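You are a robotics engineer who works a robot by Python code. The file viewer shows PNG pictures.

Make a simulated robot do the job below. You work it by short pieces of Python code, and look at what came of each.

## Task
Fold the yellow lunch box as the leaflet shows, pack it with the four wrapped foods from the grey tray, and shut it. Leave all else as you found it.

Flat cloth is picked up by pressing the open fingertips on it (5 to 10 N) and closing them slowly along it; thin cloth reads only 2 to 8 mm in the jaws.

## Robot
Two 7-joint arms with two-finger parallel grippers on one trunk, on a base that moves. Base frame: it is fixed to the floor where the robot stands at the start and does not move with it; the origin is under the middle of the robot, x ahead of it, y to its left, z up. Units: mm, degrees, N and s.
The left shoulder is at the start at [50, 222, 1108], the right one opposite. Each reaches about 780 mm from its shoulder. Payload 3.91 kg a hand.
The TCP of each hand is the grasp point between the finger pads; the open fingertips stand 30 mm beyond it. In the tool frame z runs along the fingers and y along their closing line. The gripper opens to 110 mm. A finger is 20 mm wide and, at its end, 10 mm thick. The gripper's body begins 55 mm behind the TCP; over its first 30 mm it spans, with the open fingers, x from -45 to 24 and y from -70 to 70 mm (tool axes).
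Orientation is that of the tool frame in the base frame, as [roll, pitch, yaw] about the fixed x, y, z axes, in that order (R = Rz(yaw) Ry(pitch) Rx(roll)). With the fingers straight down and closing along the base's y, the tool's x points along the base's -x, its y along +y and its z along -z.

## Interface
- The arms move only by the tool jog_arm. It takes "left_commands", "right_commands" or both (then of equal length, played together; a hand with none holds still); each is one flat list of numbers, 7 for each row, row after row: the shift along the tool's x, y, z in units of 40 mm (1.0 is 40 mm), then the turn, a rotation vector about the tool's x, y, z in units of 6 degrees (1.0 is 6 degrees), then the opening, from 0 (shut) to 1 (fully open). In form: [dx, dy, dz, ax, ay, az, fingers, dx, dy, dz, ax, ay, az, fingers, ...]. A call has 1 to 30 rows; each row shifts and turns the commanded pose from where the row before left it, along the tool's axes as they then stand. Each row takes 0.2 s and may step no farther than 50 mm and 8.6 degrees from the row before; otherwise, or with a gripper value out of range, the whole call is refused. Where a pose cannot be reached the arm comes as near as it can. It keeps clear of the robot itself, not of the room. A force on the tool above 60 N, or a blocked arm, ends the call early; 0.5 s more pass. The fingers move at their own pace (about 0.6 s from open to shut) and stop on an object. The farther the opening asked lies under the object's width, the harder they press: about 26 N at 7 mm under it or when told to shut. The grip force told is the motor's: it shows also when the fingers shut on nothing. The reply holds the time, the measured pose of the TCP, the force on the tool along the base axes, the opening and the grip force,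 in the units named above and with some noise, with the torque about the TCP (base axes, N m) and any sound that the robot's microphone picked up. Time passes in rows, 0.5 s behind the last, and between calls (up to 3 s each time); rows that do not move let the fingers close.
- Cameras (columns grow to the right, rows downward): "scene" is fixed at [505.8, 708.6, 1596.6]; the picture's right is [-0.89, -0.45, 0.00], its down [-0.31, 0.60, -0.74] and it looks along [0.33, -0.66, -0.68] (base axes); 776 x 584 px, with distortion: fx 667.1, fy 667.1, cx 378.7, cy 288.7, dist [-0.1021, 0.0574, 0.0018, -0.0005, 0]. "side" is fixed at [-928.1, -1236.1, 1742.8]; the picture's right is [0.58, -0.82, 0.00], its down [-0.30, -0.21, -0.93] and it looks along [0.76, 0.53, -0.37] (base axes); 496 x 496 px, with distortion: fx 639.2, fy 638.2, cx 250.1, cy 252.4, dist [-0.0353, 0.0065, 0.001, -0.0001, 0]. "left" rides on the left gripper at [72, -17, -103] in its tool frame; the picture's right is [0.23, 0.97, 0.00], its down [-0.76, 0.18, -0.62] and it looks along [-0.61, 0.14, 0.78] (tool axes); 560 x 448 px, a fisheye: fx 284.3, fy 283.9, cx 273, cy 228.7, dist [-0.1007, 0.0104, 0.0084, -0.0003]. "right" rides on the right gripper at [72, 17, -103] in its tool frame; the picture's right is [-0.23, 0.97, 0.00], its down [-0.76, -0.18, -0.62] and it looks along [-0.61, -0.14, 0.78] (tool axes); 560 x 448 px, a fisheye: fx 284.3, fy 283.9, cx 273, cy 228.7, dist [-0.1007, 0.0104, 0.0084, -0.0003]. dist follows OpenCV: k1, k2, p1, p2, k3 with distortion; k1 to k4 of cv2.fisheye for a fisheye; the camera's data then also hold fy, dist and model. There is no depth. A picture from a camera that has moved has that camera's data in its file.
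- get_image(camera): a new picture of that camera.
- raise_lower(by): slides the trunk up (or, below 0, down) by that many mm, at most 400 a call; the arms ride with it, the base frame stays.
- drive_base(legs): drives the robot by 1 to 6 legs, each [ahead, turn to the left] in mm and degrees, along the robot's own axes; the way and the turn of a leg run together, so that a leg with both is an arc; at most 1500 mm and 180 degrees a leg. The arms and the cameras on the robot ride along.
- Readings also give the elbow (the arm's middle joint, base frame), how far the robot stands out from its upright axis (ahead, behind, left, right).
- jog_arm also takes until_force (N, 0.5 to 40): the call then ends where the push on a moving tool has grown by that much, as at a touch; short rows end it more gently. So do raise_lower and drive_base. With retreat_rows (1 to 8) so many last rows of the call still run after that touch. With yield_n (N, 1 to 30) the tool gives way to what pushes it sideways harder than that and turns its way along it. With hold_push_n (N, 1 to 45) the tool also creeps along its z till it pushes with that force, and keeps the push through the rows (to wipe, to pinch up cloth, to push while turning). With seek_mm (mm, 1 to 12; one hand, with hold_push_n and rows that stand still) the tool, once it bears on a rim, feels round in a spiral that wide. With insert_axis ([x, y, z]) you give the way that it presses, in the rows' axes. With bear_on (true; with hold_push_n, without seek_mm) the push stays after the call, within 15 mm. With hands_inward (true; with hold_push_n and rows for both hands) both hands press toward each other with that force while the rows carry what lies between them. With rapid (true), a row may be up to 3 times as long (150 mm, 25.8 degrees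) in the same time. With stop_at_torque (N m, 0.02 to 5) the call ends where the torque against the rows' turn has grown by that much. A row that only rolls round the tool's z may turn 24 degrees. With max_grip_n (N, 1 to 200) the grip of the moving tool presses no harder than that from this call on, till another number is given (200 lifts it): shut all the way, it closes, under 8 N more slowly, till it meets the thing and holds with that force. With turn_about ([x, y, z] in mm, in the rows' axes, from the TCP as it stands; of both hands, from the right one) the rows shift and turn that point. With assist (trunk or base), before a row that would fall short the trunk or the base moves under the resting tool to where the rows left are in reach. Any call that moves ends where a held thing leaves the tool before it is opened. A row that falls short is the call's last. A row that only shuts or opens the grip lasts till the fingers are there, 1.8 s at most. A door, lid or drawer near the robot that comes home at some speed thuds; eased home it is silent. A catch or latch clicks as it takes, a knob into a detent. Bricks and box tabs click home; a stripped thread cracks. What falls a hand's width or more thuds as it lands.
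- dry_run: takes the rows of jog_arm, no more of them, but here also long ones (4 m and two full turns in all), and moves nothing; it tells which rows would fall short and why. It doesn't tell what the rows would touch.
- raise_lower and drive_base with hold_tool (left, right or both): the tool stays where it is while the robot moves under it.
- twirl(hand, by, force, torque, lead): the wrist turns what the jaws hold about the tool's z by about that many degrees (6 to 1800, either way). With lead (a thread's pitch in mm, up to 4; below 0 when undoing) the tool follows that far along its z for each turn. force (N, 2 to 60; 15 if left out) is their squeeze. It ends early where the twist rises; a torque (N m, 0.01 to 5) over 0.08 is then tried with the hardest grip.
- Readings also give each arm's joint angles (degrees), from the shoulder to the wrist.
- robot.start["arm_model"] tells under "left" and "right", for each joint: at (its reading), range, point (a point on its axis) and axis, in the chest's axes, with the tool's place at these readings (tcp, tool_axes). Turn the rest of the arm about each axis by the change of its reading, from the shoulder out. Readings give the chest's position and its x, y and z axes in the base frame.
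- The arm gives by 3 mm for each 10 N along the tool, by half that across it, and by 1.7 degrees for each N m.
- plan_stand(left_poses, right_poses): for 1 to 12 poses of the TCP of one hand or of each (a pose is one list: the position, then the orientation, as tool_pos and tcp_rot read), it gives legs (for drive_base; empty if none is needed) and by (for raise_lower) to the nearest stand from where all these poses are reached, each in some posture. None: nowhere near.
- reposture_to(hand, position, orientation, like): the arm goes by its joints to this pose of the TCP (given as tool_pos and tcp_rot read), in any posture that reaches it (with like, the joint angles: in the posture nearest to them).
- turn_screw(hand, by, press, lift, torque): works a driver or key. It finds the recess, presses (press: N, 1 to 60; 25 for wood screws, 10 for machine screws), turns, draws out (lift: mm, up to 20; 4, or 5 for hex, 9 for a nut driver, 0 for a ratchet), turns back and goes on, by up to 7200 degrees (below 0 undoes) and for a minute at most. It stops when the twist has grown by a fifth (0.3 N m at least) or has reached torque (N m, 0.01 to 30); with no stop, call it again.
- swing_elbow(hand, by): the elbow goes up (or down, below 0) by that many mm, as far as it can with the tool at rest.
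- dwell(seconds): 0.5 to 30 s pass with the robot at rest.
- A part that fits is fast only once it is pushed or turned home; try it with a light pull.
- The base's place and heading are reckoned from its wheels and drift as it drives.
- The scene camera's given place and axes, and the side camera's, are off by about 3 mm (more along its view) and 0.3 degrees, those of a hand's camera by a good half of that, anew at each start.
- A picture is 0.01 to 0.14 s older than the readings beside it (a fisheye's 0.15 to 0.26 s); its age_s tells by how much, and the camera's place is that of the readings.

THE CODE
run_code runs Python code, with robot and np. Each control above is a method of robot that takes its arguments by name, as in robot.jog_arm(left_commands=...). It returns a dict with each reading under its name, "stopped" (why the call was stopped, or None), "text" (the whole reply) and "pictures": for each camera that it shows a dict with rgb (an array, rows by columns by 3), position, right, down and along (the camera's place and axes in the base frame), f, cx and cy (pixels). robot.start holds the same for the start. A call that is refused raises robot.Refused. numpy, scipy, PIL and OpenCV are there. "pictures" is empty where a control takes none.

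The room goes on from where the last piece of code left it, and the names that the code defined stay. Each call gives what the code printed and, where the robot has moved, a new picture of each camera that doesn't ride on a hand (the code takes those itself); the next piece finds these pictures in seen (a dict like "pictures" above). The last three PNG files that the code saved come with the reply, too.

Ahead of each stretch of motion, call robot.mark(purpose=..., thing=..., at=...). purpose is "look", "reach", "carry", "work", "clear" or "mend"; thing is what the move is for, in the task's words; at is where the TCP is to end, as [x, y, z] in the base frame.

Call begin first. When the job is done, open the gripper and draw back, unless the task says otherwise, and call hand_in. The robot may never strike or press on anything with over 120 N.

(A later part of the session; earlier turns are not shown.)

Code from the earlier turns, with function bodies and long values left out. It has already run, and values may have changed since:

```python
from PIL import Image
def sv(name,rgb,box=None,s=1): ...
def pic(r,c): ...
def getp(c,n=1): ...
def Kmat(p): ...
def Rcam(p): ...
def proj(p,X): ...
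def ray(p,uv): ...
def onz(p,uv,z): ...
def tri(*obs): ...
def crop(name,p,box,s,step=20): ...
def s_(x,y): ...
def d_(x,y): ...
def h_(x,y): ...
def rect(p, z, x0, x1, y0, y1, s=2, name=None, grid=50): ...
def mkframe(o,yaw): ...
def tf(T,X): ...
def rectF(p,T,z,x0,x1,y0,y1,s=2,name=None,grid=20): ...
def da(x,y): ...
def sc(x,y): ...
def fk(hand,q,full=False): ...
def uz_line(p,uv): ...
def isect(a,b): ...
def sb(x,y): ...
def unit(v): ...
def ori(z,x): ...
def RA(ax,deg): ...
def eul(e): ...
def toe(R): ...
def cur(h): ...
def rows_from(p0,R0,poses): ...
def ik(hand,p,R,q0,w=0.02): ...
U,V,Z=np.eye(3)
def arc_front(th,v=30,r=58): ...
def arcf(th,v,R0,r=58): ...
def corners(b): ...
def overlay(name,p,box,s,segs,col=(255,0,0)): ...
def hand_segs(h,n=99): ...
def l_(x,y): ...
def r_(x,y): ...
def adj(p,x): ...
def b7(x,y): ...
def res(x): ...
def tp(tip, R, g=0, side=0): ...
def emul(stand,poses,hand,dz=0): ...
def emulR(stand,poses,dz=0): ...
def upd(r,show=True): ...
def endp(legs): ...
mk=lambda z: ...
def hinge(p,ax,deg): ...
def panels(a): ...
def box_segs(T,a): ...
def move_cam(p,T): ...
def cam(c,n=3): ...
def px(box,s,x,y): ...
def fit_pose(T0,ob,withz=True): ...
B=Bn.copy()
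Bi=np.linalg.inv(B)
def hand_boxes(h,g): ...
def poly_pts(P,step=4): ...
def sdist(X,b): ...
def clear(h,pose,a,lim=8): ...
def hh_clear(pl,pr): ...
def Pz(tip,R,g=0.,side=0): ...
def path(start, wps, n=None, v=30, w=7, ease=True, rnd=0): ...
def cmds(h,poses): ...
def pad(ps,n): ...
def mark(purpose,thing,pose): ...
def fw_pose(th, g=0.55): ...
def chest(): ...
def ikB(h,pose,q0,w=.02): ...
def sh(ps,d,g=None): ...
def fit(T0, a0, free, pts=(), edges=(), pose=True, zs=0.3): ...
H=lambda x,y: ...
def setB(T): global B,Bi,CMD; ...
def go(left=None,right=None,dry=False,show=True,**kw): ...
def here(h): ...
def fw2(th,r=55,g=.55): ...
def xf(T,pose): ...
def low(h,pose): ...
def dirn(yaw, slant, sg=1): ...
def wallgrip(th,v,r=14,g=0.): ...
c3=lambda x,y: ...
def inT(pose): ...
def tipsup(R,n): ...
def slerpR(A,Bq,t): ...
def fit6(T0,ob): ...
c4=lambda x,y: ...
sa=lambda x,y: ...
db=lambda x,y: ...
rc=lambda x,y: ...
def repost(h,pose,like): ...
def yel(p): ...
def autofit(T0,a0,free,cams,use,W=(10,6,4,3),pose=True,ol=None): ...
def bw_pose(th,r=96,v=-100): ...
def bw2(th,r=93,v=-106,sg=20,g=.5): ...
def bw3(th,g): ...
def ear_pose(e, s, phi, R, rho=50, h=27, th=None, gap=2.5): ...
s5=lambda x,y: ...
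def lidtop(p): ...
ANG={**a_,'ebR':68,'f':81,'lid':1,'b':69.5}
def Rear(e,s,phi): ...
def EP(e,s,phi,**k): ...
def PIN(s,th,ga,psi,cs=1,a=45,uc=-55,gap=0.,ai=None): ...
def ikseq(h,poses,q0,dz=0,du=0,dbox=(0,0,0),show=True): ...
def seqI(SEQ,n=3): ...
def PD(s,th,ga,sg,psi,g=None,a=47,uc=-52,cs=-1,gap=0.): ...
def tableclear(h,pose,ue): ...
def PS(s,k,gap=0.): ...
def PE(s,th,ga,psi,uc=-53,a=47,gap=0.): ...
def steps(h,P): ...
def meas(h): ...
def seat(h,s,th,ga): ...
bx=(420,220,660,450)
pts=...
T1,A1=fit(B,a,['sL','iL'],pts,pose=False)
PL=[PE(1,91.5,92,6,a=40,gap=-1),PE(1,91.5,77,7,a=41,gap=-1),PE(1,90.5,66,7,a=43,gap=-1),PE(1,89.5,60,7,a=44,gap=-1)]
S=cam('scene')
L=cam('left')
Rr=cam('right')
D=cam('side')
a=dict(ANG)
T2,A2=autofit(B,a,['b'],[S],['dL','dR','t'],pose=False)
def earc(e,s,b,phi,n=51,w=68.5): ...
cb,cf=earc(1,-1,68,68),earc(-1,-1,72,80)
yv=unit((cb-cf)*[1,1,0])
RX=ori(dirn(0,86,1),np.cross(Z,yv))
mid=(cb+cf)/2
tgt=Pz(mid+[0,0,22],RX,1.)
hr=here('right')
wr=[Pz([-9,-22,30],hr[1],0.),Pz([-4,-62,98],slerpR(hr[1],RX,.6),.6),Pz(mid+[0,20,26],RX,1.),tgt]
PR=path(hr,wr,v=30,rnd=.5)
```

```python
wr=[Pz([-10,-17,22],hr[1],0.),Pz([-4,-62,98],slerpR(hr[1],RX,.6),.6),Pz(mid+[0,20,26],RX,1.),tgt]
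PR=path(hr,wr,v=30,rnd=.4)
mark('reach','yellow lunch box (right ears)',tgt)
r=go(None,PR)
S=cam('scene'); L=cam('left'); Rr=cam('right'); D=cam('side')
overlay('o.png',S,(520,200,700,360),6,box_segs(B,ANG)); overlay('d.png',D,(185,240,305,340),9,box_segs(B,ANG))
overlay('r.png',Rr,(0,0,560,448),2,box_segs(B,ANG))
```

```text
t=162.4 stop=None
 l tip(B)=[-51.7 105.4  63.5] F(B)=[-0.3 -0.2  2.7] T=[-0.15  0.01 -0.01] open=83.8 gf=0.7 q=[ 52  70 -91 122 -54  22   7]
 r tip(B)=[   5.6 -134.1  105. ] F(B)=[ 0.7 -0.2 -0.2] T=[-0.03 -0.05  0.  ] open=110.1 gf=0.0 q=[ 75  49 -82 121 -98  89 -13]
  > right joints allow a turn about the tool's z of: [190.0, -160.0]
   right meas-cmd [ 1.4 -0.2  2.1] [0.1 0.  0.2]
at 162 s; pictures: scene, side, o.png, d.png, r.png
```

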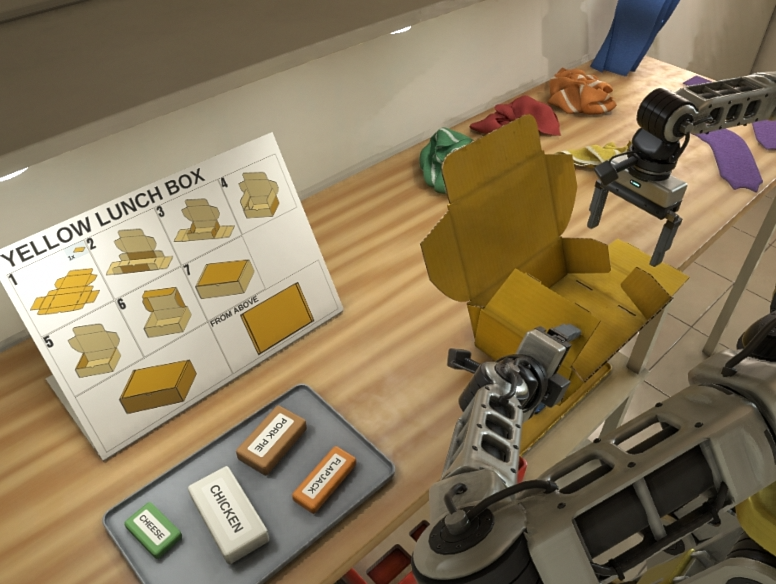

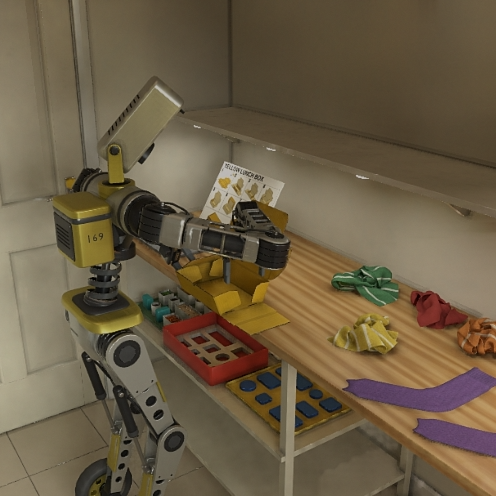

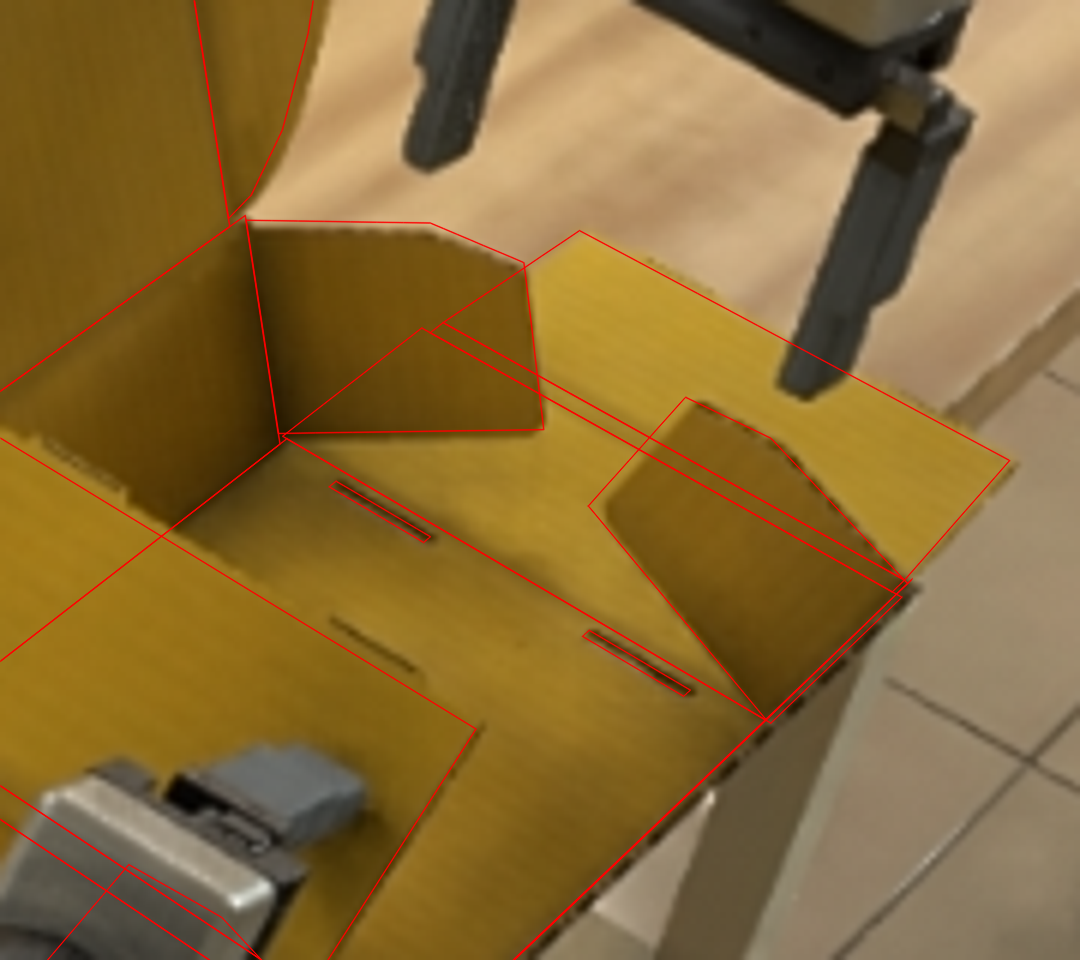

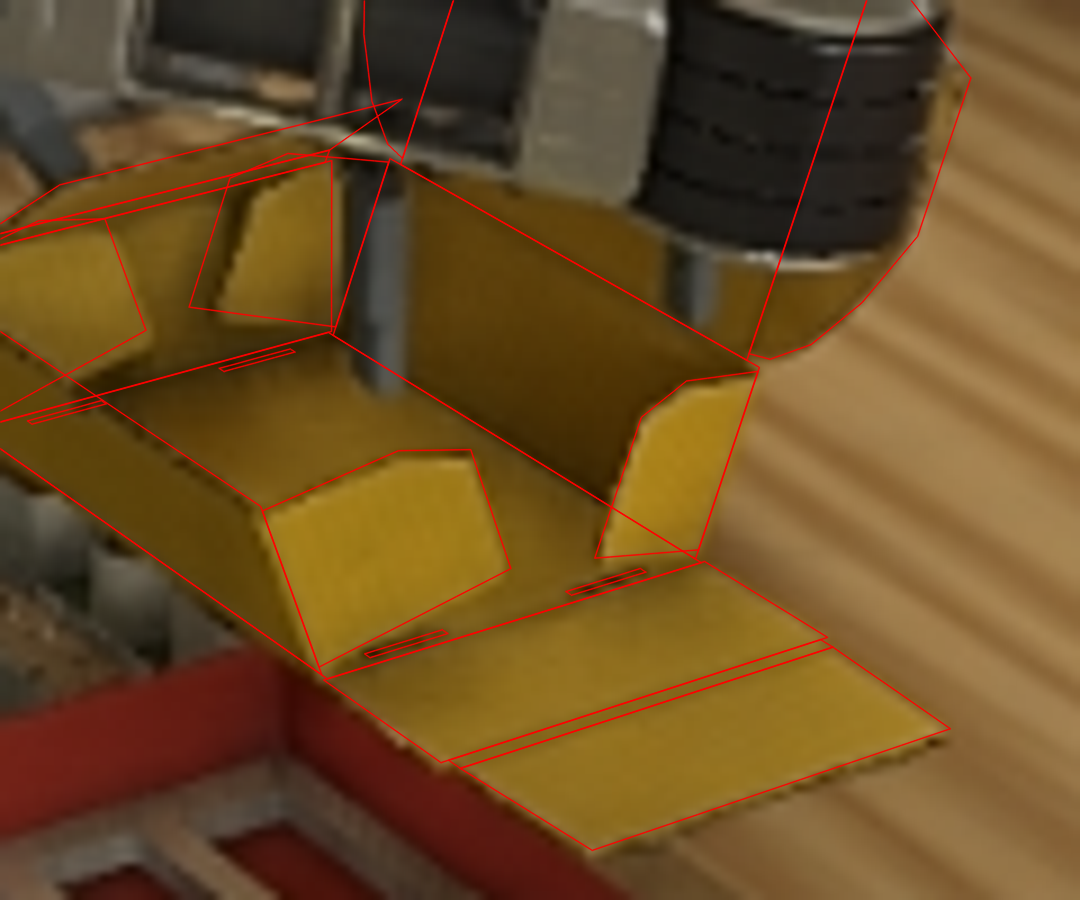

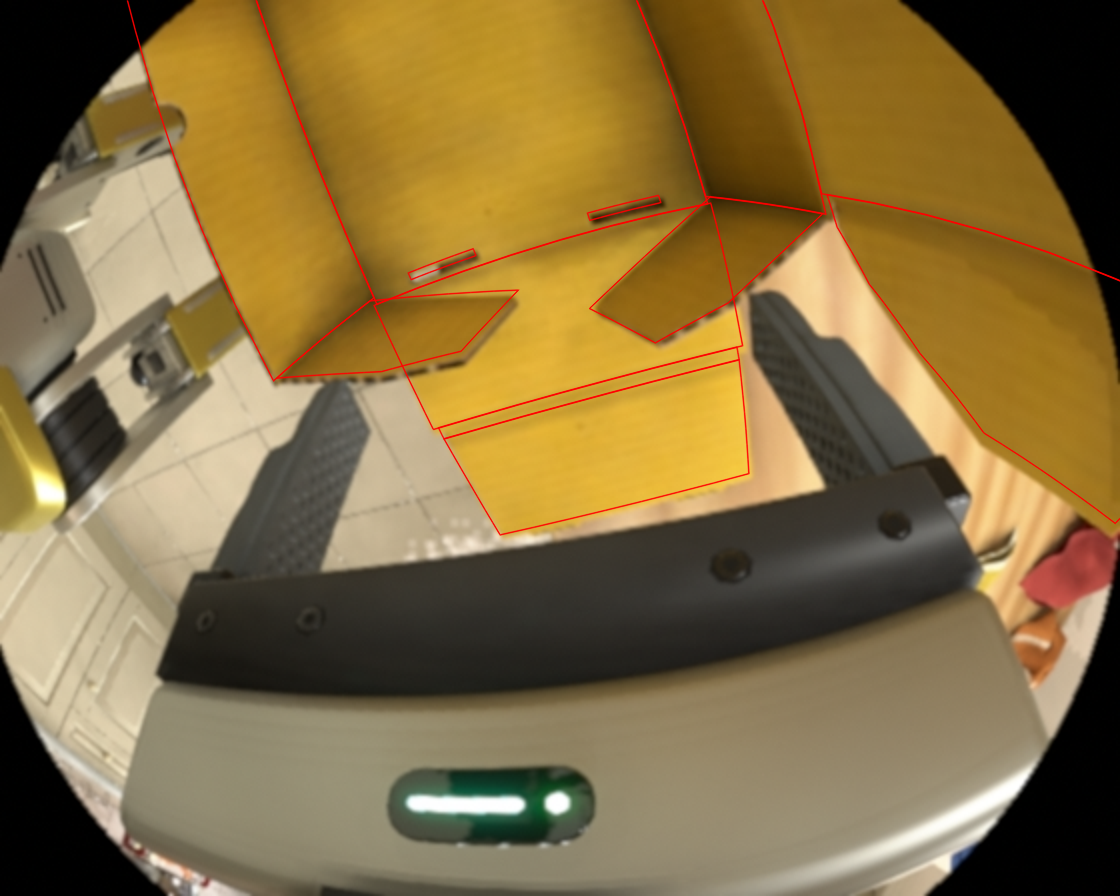

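```python
def triB(*obs):
    A=np.zeros((3,3)); b=np.zeros(3)
    for p,uv in obs:
        d=ray(p,uv); M=(np.eye(3)-np.outer(d,d))*(p['f']/np.linalg.norm(np.array(p['position'])-B[:3,3]))**2; A+=M; b+=M@p['position']
    X=np.linalg.solve(A,b); return tf(Bi,X),[round(float(np.linalg.norm(proj(p,X)[0]-uv)),1) for p,uv in obs]
bs=(520,200); bd=(185,240)
print(triB((S,px(bs,6,432,230)),(Rr,H(738,302)),(D,px(bd,9,688,385))))
print(triB((S,px(bs,6,776,440)),(Rr,H(383,379)),(D,px(bd,9,402,455))))
print(triB((S,px(bs,6,526,268)),(Rr,H(657,346)),(D,px(bd,9,643,420))),earc(1,-1,68,68,75,55.5))
print(triB((S,px(bs,6,700,402)),(Rr,H(466,362)),(D,px(bd,9,472,458))),earc(-1,-1,72,80,75,55.5))
p,R,g=meas('right'); print([np.round(p+R@[0,y*60,30],1) for y in(1,-1)])
print('tips seen',triB((S,px(bs,6,438,160)),(D,px(bd,9,695,322))),triB((S,px(bs,6,812,385)),(D,px(bd,9,385,392))))
```

```text
(array([  63.19, -140.87,   78.39]), [2.0, 1.6, 0.9])
(array([ -52.91, -131.95,   79.47]), [0.6, 0.4, 0.3])
(array([  35.08, -150.36,   75.22]), [0.6, 0.4, 0.6]) [  34.82 -148.1    77.51]
(array([ -26.71, -138.62,   72.18]), [0.6, 0.5, 0.9]) [ -25.4  -133.02   75.61]
[array([  65.4, -139.3,  104.6]), array([ -54.2, -128.8,  105.4])]
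tips seen (array([  62.93, -139.03,  101.73]), [0.2, 0.4]) (array([ -57.36, -128.35,  102.71]), [0.2, 0.4])
at 162 s; pictures: none, as the robot has not moved
```

```python
K=[(4,93,110),(4,84,110),(4,80,110),(3,77.5,100),(2.3,75.2,88),(1.5,72.6,77),(1,70.2,66),(1,70.2,66)]
PR=[Pz([u,-136.3,z],RX,g/110) for u,z,g in K]
mark('work','yellow lunch box (front and back walls)',PR[-1])
r=go(None,PR)
S=cam('scene'); L=cam('left'); Rr=cam('right'); D=cam('side')
a=dict(ANG); a.update(b=85,f=85,ebR=69,efR=77)
T2,A2=autofit(B,a,['b'],[S,Rr],['dL','dR','t'],pose=False)
overlay('o.png',S,(440,200,700,420),4,box_segs(B,A2)); overlay('d.png',D,(175,240,305,340),8,box_segs(B,A2))
overlay('r.png',Rr,(0,0,560,448),2,box_segs(B,A2))
```

```text
t=164.2 stop=None
 l tip(B)=[-51.7 105.5  63.3] F(B)=[-0.1  0.7  2.9] T=[-0.1   0.04 -0.03] open=83.8 gf=1.0 q=[ 52  70 -91 122 -54  22   7]
 r tip(B)=[   1.9 -138.8   74.2] F(B)=[ 1.9 -1.2  8.5] T=[-0.03  0.08 -0.04] open=65.0 gf=0.0 q=[  72   50  -84  120 -103   86  -14]
  > right joints allow a turn about the tool's z of: [190.0, -160.0]
   right meas-cmd [ 0.8 -2.6  4. ] [ 0.1 -0.2  0.1]
n 89 med 0.37 dpose [0. 0. 0.] {'b': 74.2}
at 164 s; pictures: scene, side, o.png, d.png, r.png
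```

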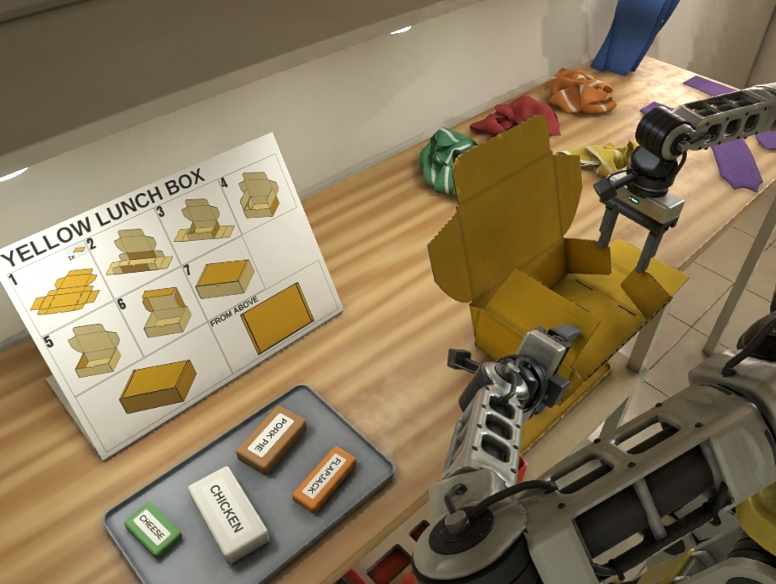

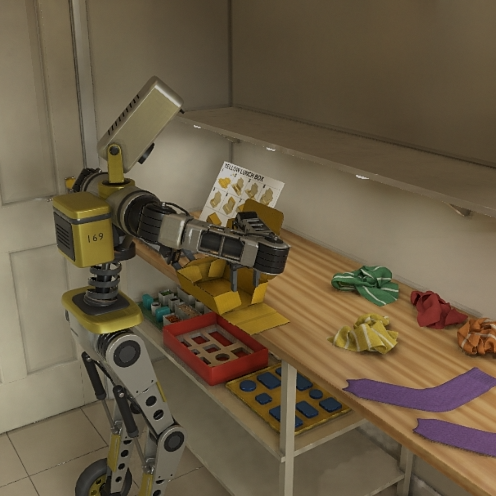

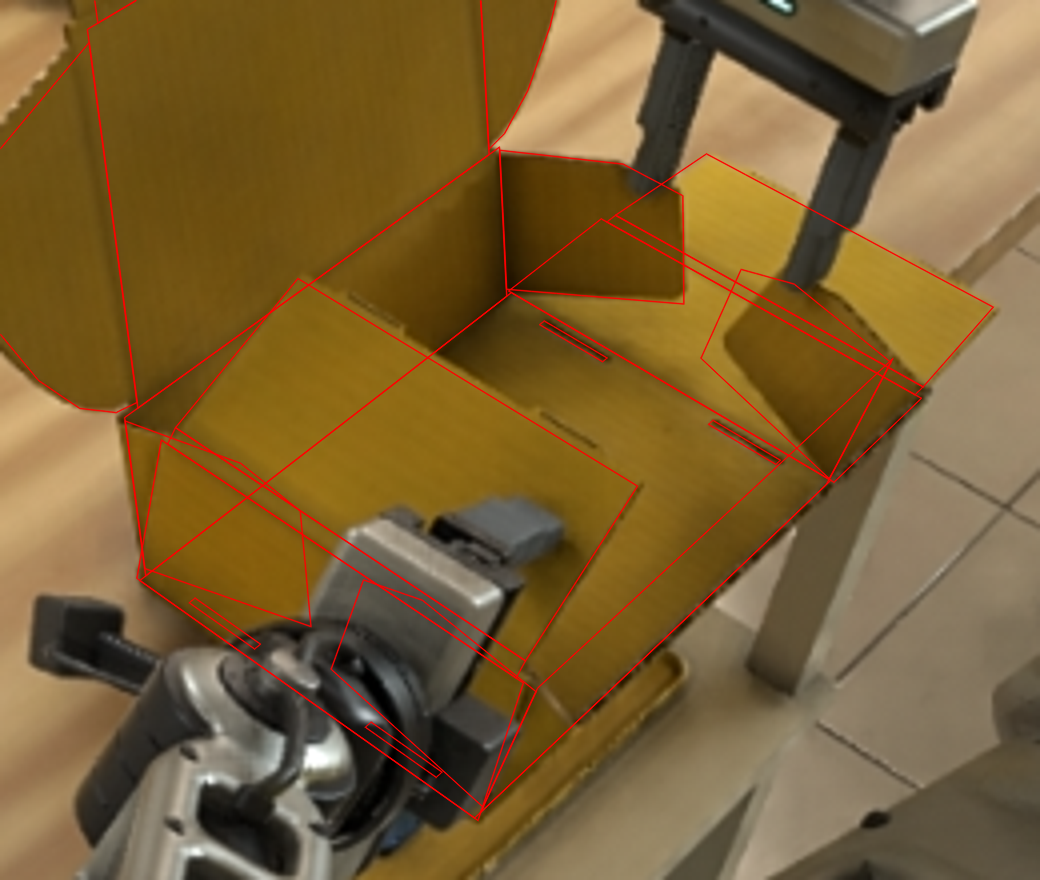

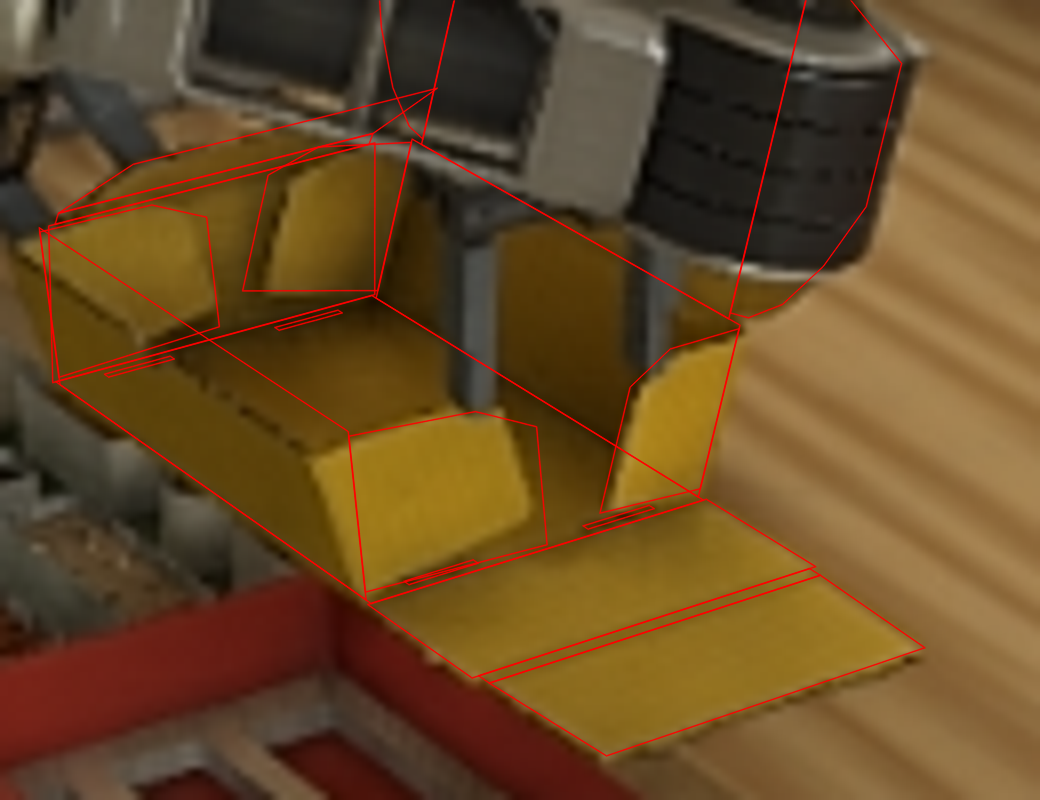

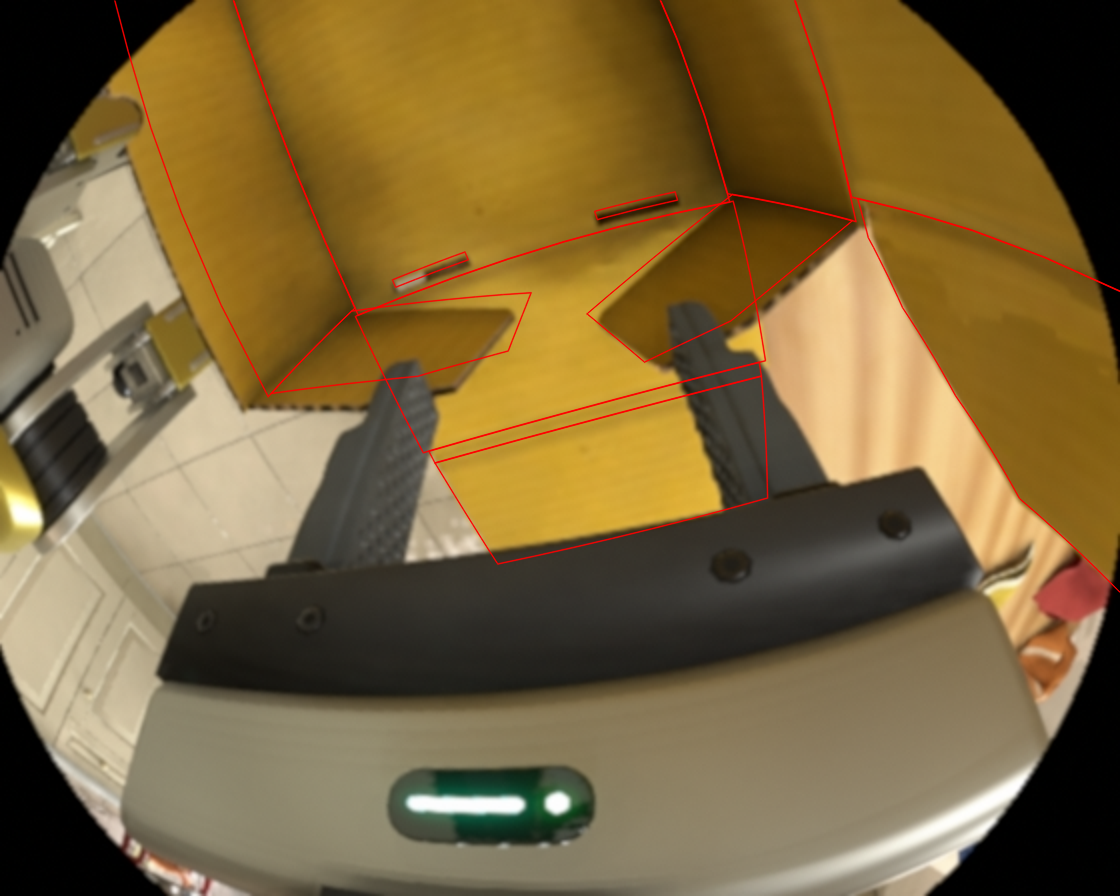

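```python
K=[(1.2,68.6,66),(1.5,67.3,62),(1.8,66,57),(2.1,64.8,52),(2.4,63.8,47.5),(2.7,63,43.5),(3,62.5,39.5),(3,62.5,36),(3,62.5,36)]
PR=[Pz([u,-137.3,z],RX,g/110) for u,z,g in K]
mark('work','yellow lunch box (front and back walls)',PR[-1])
r=go(None,PR)
S=cam('scene'); L=cam('left'); Rr=cam('right'); D=cam('side')
a=dict(ANG); a.update(b=85,f=85,ebR=69,efR=77)
T2,A2=autofit(B,a,['b'],[S,Rr],['dL','dR','t'],pose=False)
overlay('o.png',S,(440,200,700,420),4,box_segs(B,A2)); overlay('d.png',D,(175,240,305,340),8,box_segs(B,A2))
overlay('r.png',Rr,(0,0,560,448),2,box_segs(B,A2))
```

```text
t=166.1 stop=None
 l tip(B)=[-51.5 106.3  63.6] F(B)=[1.  2.1 1.2] T=[-0.08 -0.01 -0.03] open=83.9 gf=0.0 q=[ 52  70 -91 122 -54  22   7]
 r tip(B)=[   1.5 -139.9   67.3] F(B)=[-1.6 -1.   7.5] T=[-0.05  0.04 -0.03] open=35.5 gf=0.0 q=[  71   50  -84  120 -104   84  -14]
  > right joints allow a turn about the tool's z of: [190.0, -160.0]
   left meanF [-0.05  1.97  0.75]
   right meas-cmd [-1.6 -2.7  4.8] [ 0.2 -0.3 -0. ]
   right meanF [-0.55 -1.08  7.4 ]
n 94 med 0.96 dpose [0. 0. 0.] {'b': 83.7}
at 166 s; pictures: scene, side, o.png, d.png, r.png
```

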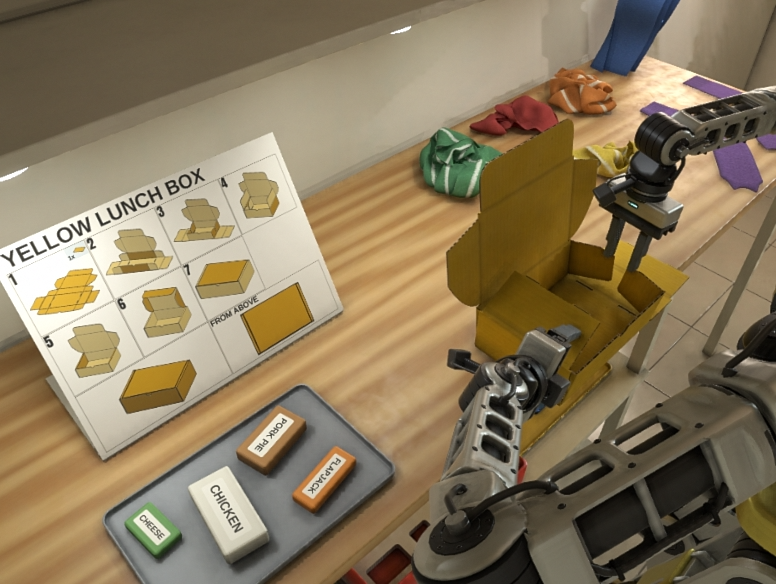

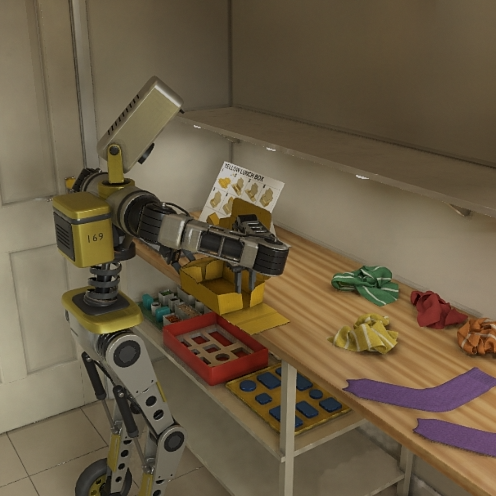

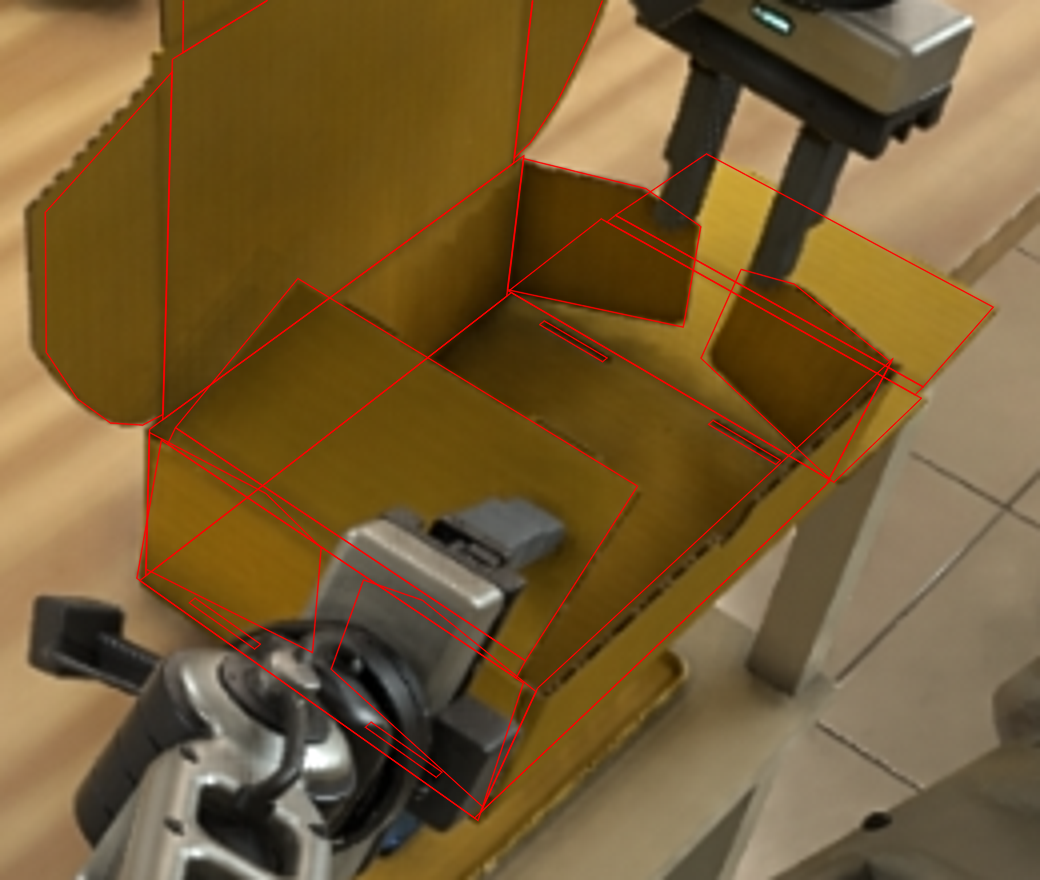

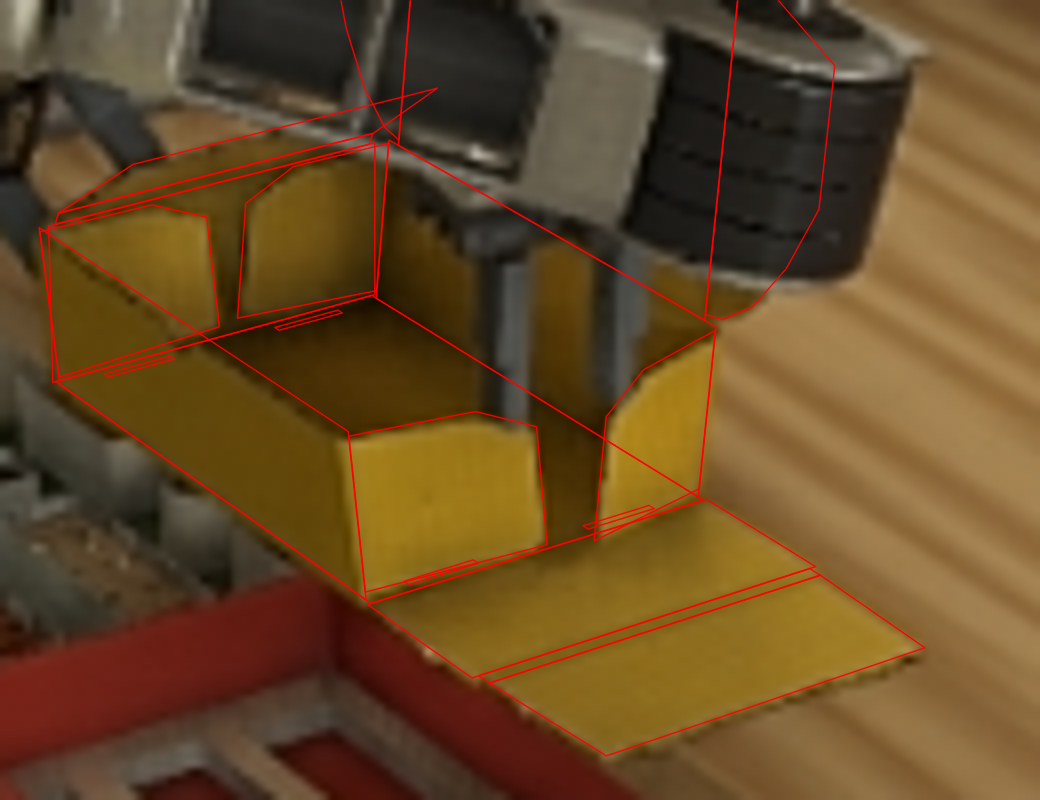

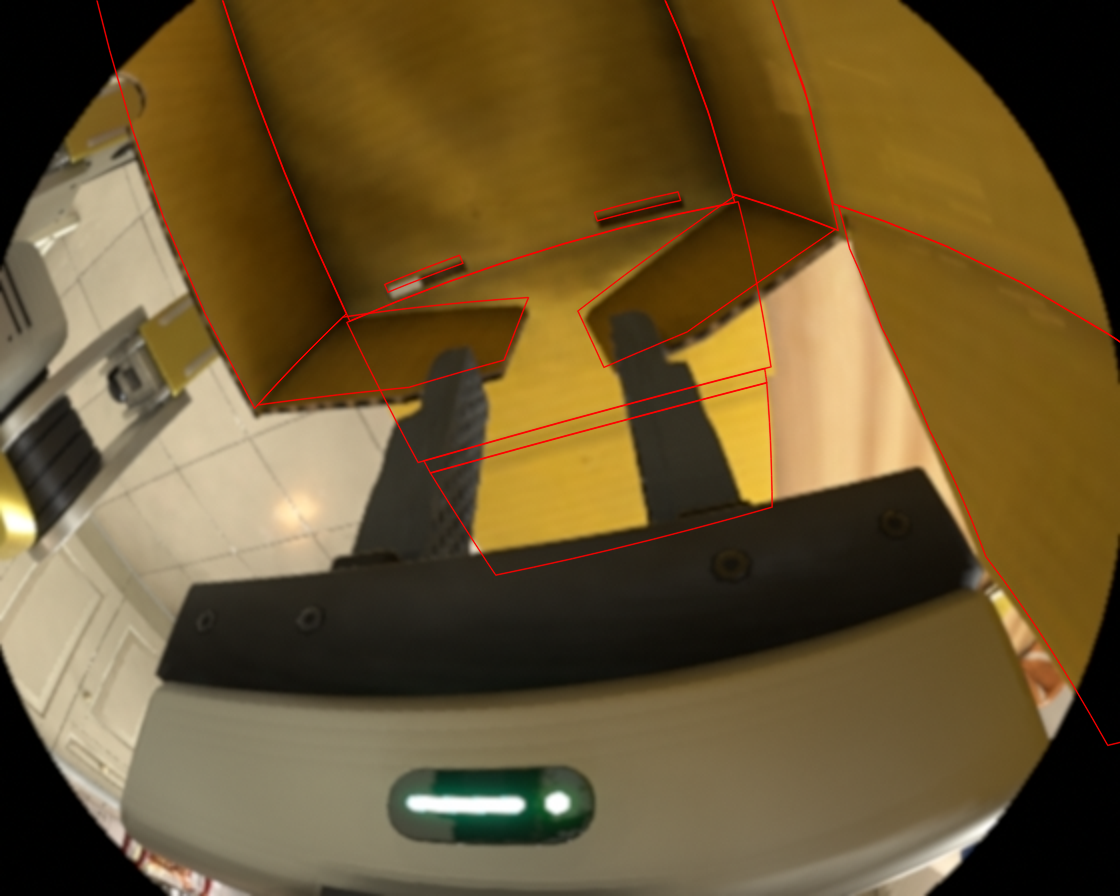

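```python
ANG.update(b=84,f=83,ebR=69,efR=77)
PL=[PE(1,90,g,ps,a=43,gap=-1) for g,ps in((71,7),(83,6.5),(95,6),(107,5.5),(119,5),(130,4.5))]
print(steps('left',PL),[round(p[2]*110) for p in PL]); go(PL,dry=True)
mark('work','yellow lunch box (left inner panel)',PL[-1])
r=go(PL,until_force=15)
S=cam('scene'); L=cam('left'); Rr=cam('right'); D=cam('side')
a=dict(ANG); a.update(sL=90,iL=126,ebL=90,efL=90)
overlay('o.png',S,(440,200,700,420),4,box_segs(B,a)); crop('d.png',D,(175,240,305,340),8)
overlay('l.png',L,(0,0,560,448),2,box_segs(B,a))
```

```text
[(4, np.float64(6.0)), (4, np.float64(6.0)), (4, np.float64(6.0)), (3, np.float64(6.0)), (3, np.float64(6.0)), (2, np.float64(5.5))] [78, 72, 66, 59, 52, 44]
6 rows: every row is in reach
t=168.0 stop=None
 l tip(B)=[-49.6 106.5  38.5] F(B)=[-0.7 -0.5  3.3] T=[-0.14  0.03  0.01] open=44.7 gf=1.3 q=[  77   54 -107  130 -114   49   80]
 r tip(B)=[   1.3 -140.8   67. ] F(B)=[-1.2 -2.8  6.2] T=[-0.04  0.06 -0.04] open=34.7 gf=0.1 q=[  70   50  -84  120 -104   84  -14]
  > left joints allow a turn about the tool's z of: [270.0, -100.0]
   left meas-cmd [3.2 2.3 0.4] [-0.2 -0.4  0.1]
at 168 s; pictures: scene, side, o.png, d.png, l.png
```

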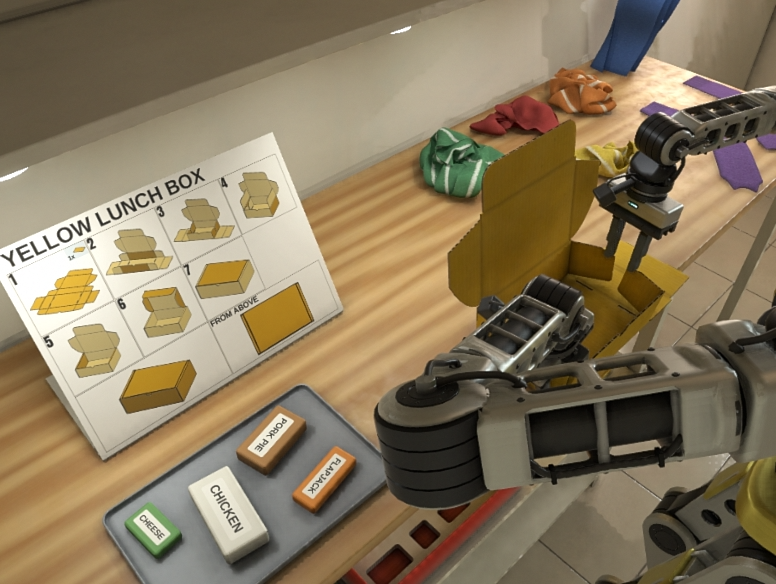

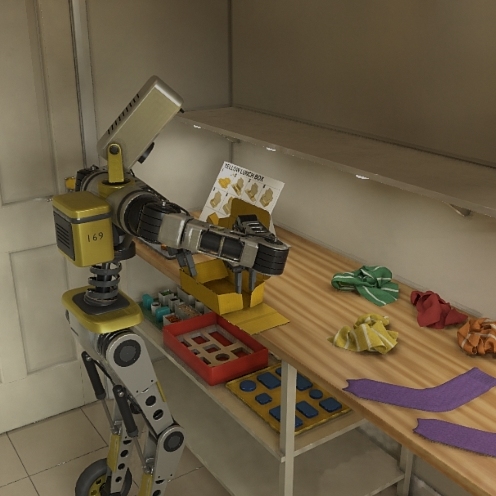

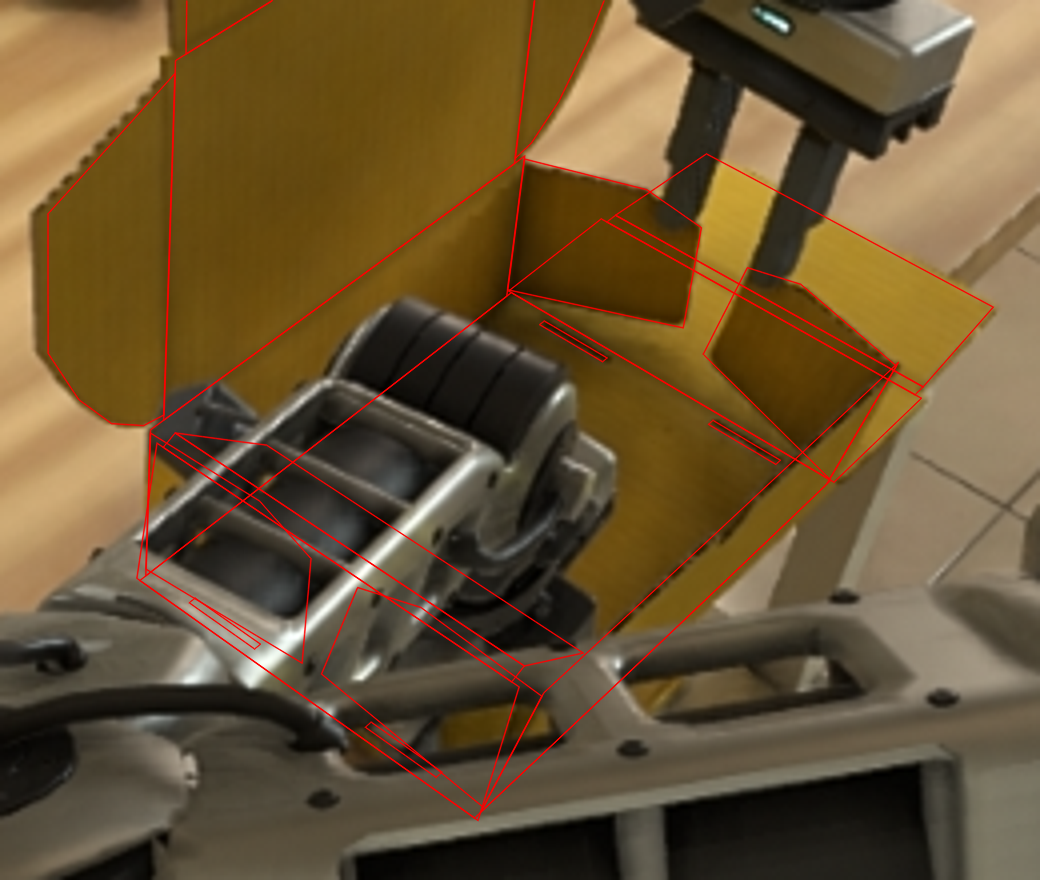

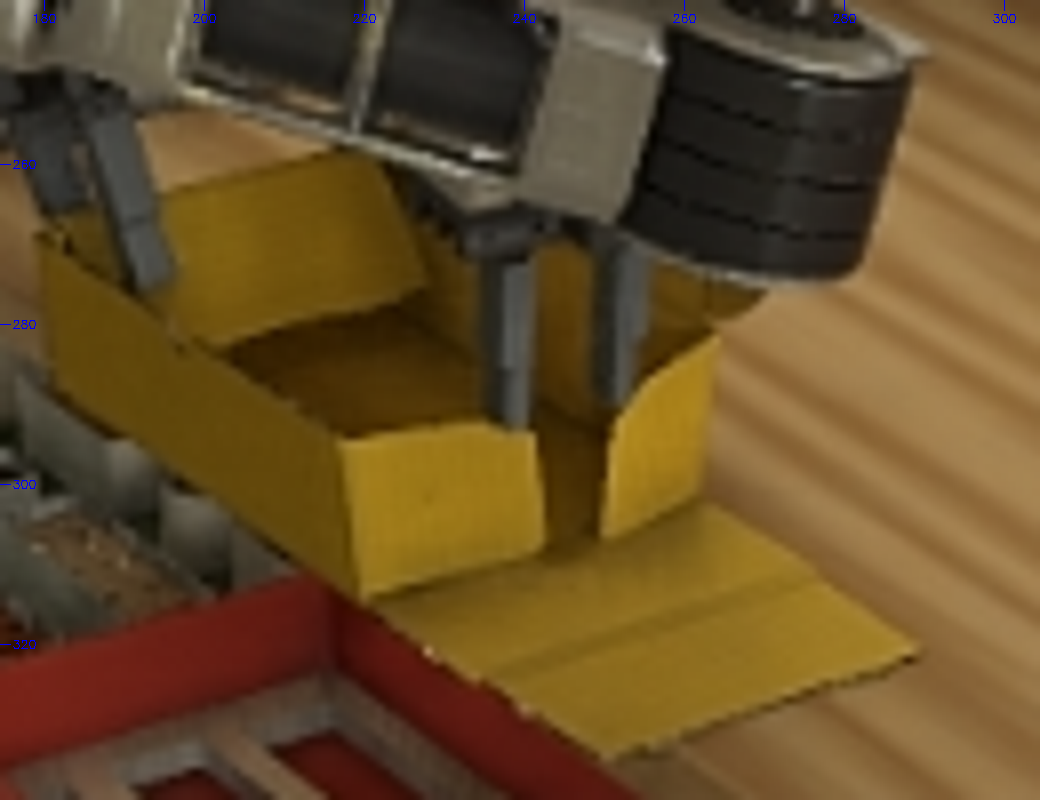

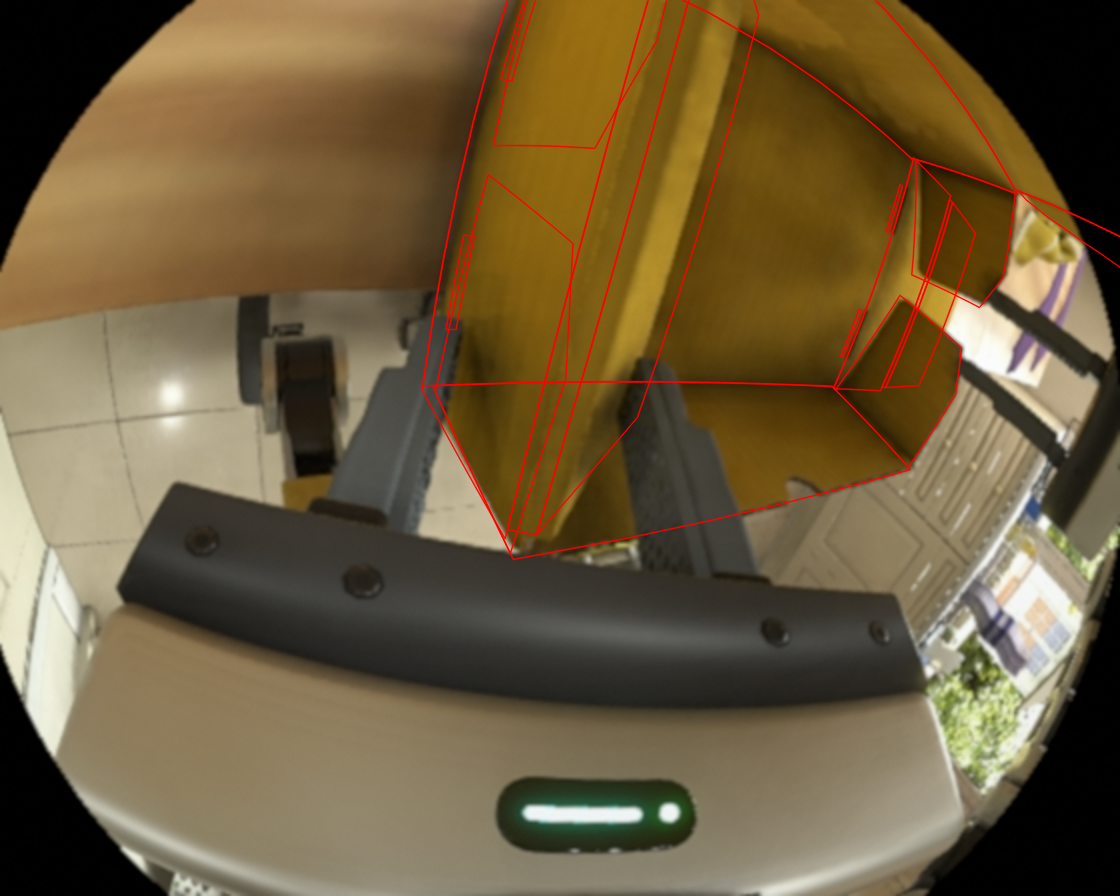

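```python
PL=[PE(1,90,g,ps,a=44,gap=-.5) for g,ps in((141,4),(152,3.5),(162,3),(171,2.5))]
e=PE(1,90,180,2,a=44); PL+=[(e[0],e[1],.11),(e[0],e[1],0.),(e[0],e[1],0.)]
print(steps('left',PL),[round(p[2]*110) for p in PL]); go(PL,dry=True)
mark('work','yellow lunch box (left inner panel)',PL[-1])
r=go(PL,until_force=18)
S=cam('scene'); L=cam('left'); Rr=cam('right'); D=cam('side')
a=dict(ANG); a.update(sL=90,iL=180,ebL=90,efL=90)
overlay('o.png',S,(440,200,700,420),4,box_segs(B,a)); crop('d.png',D,(175,240,305,340),8)
Image.fromarray(L['rgb']).resize((1120,896),Image.BICUBIC).save('l.png')
```

```text
[(3, np.float64(5.5)), (2, np.float64(5.5)), (2, np.float64(5.0)), (1, np.float64(4.5)), (1, np.float64(4.5)), (0, np.float64(0.0)), (0, np.float64(0.0))] [38, 30, 23, 16, 12, 0, 0]
7 rows: every row is in reach
t=169.9 stop=None
 l tip(B)=[-49.7 120.4  28.4] F(B)=[ 0.9 -0.   4.5] T=[-0.1   0.22 -0.08] open=8.7 gf=26.3 q=[  83   36 -109  125 -111   75   92]
 r tip(B)=[   1.1 -139.    66.6] F(B)=[ 0.  -0.1  4.1] T=[ 0.01 -0.03 -0.03] open=35.6 gf=0.1 q=[  70   50  -84  120 -104   84  -14]
  > left joints allow a turn about the tool's z of: [270.0, -100.0]
   left meas-cmd [3.  0.4 1. ] [ 0.  -0.5  0. ]
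   left meanF [ 0.78 -0.12  4.71]
   right meanF [-0.01  0.08  4.64]
at 170 s; pictures: scene, side, o.png, d.png, l.png
```

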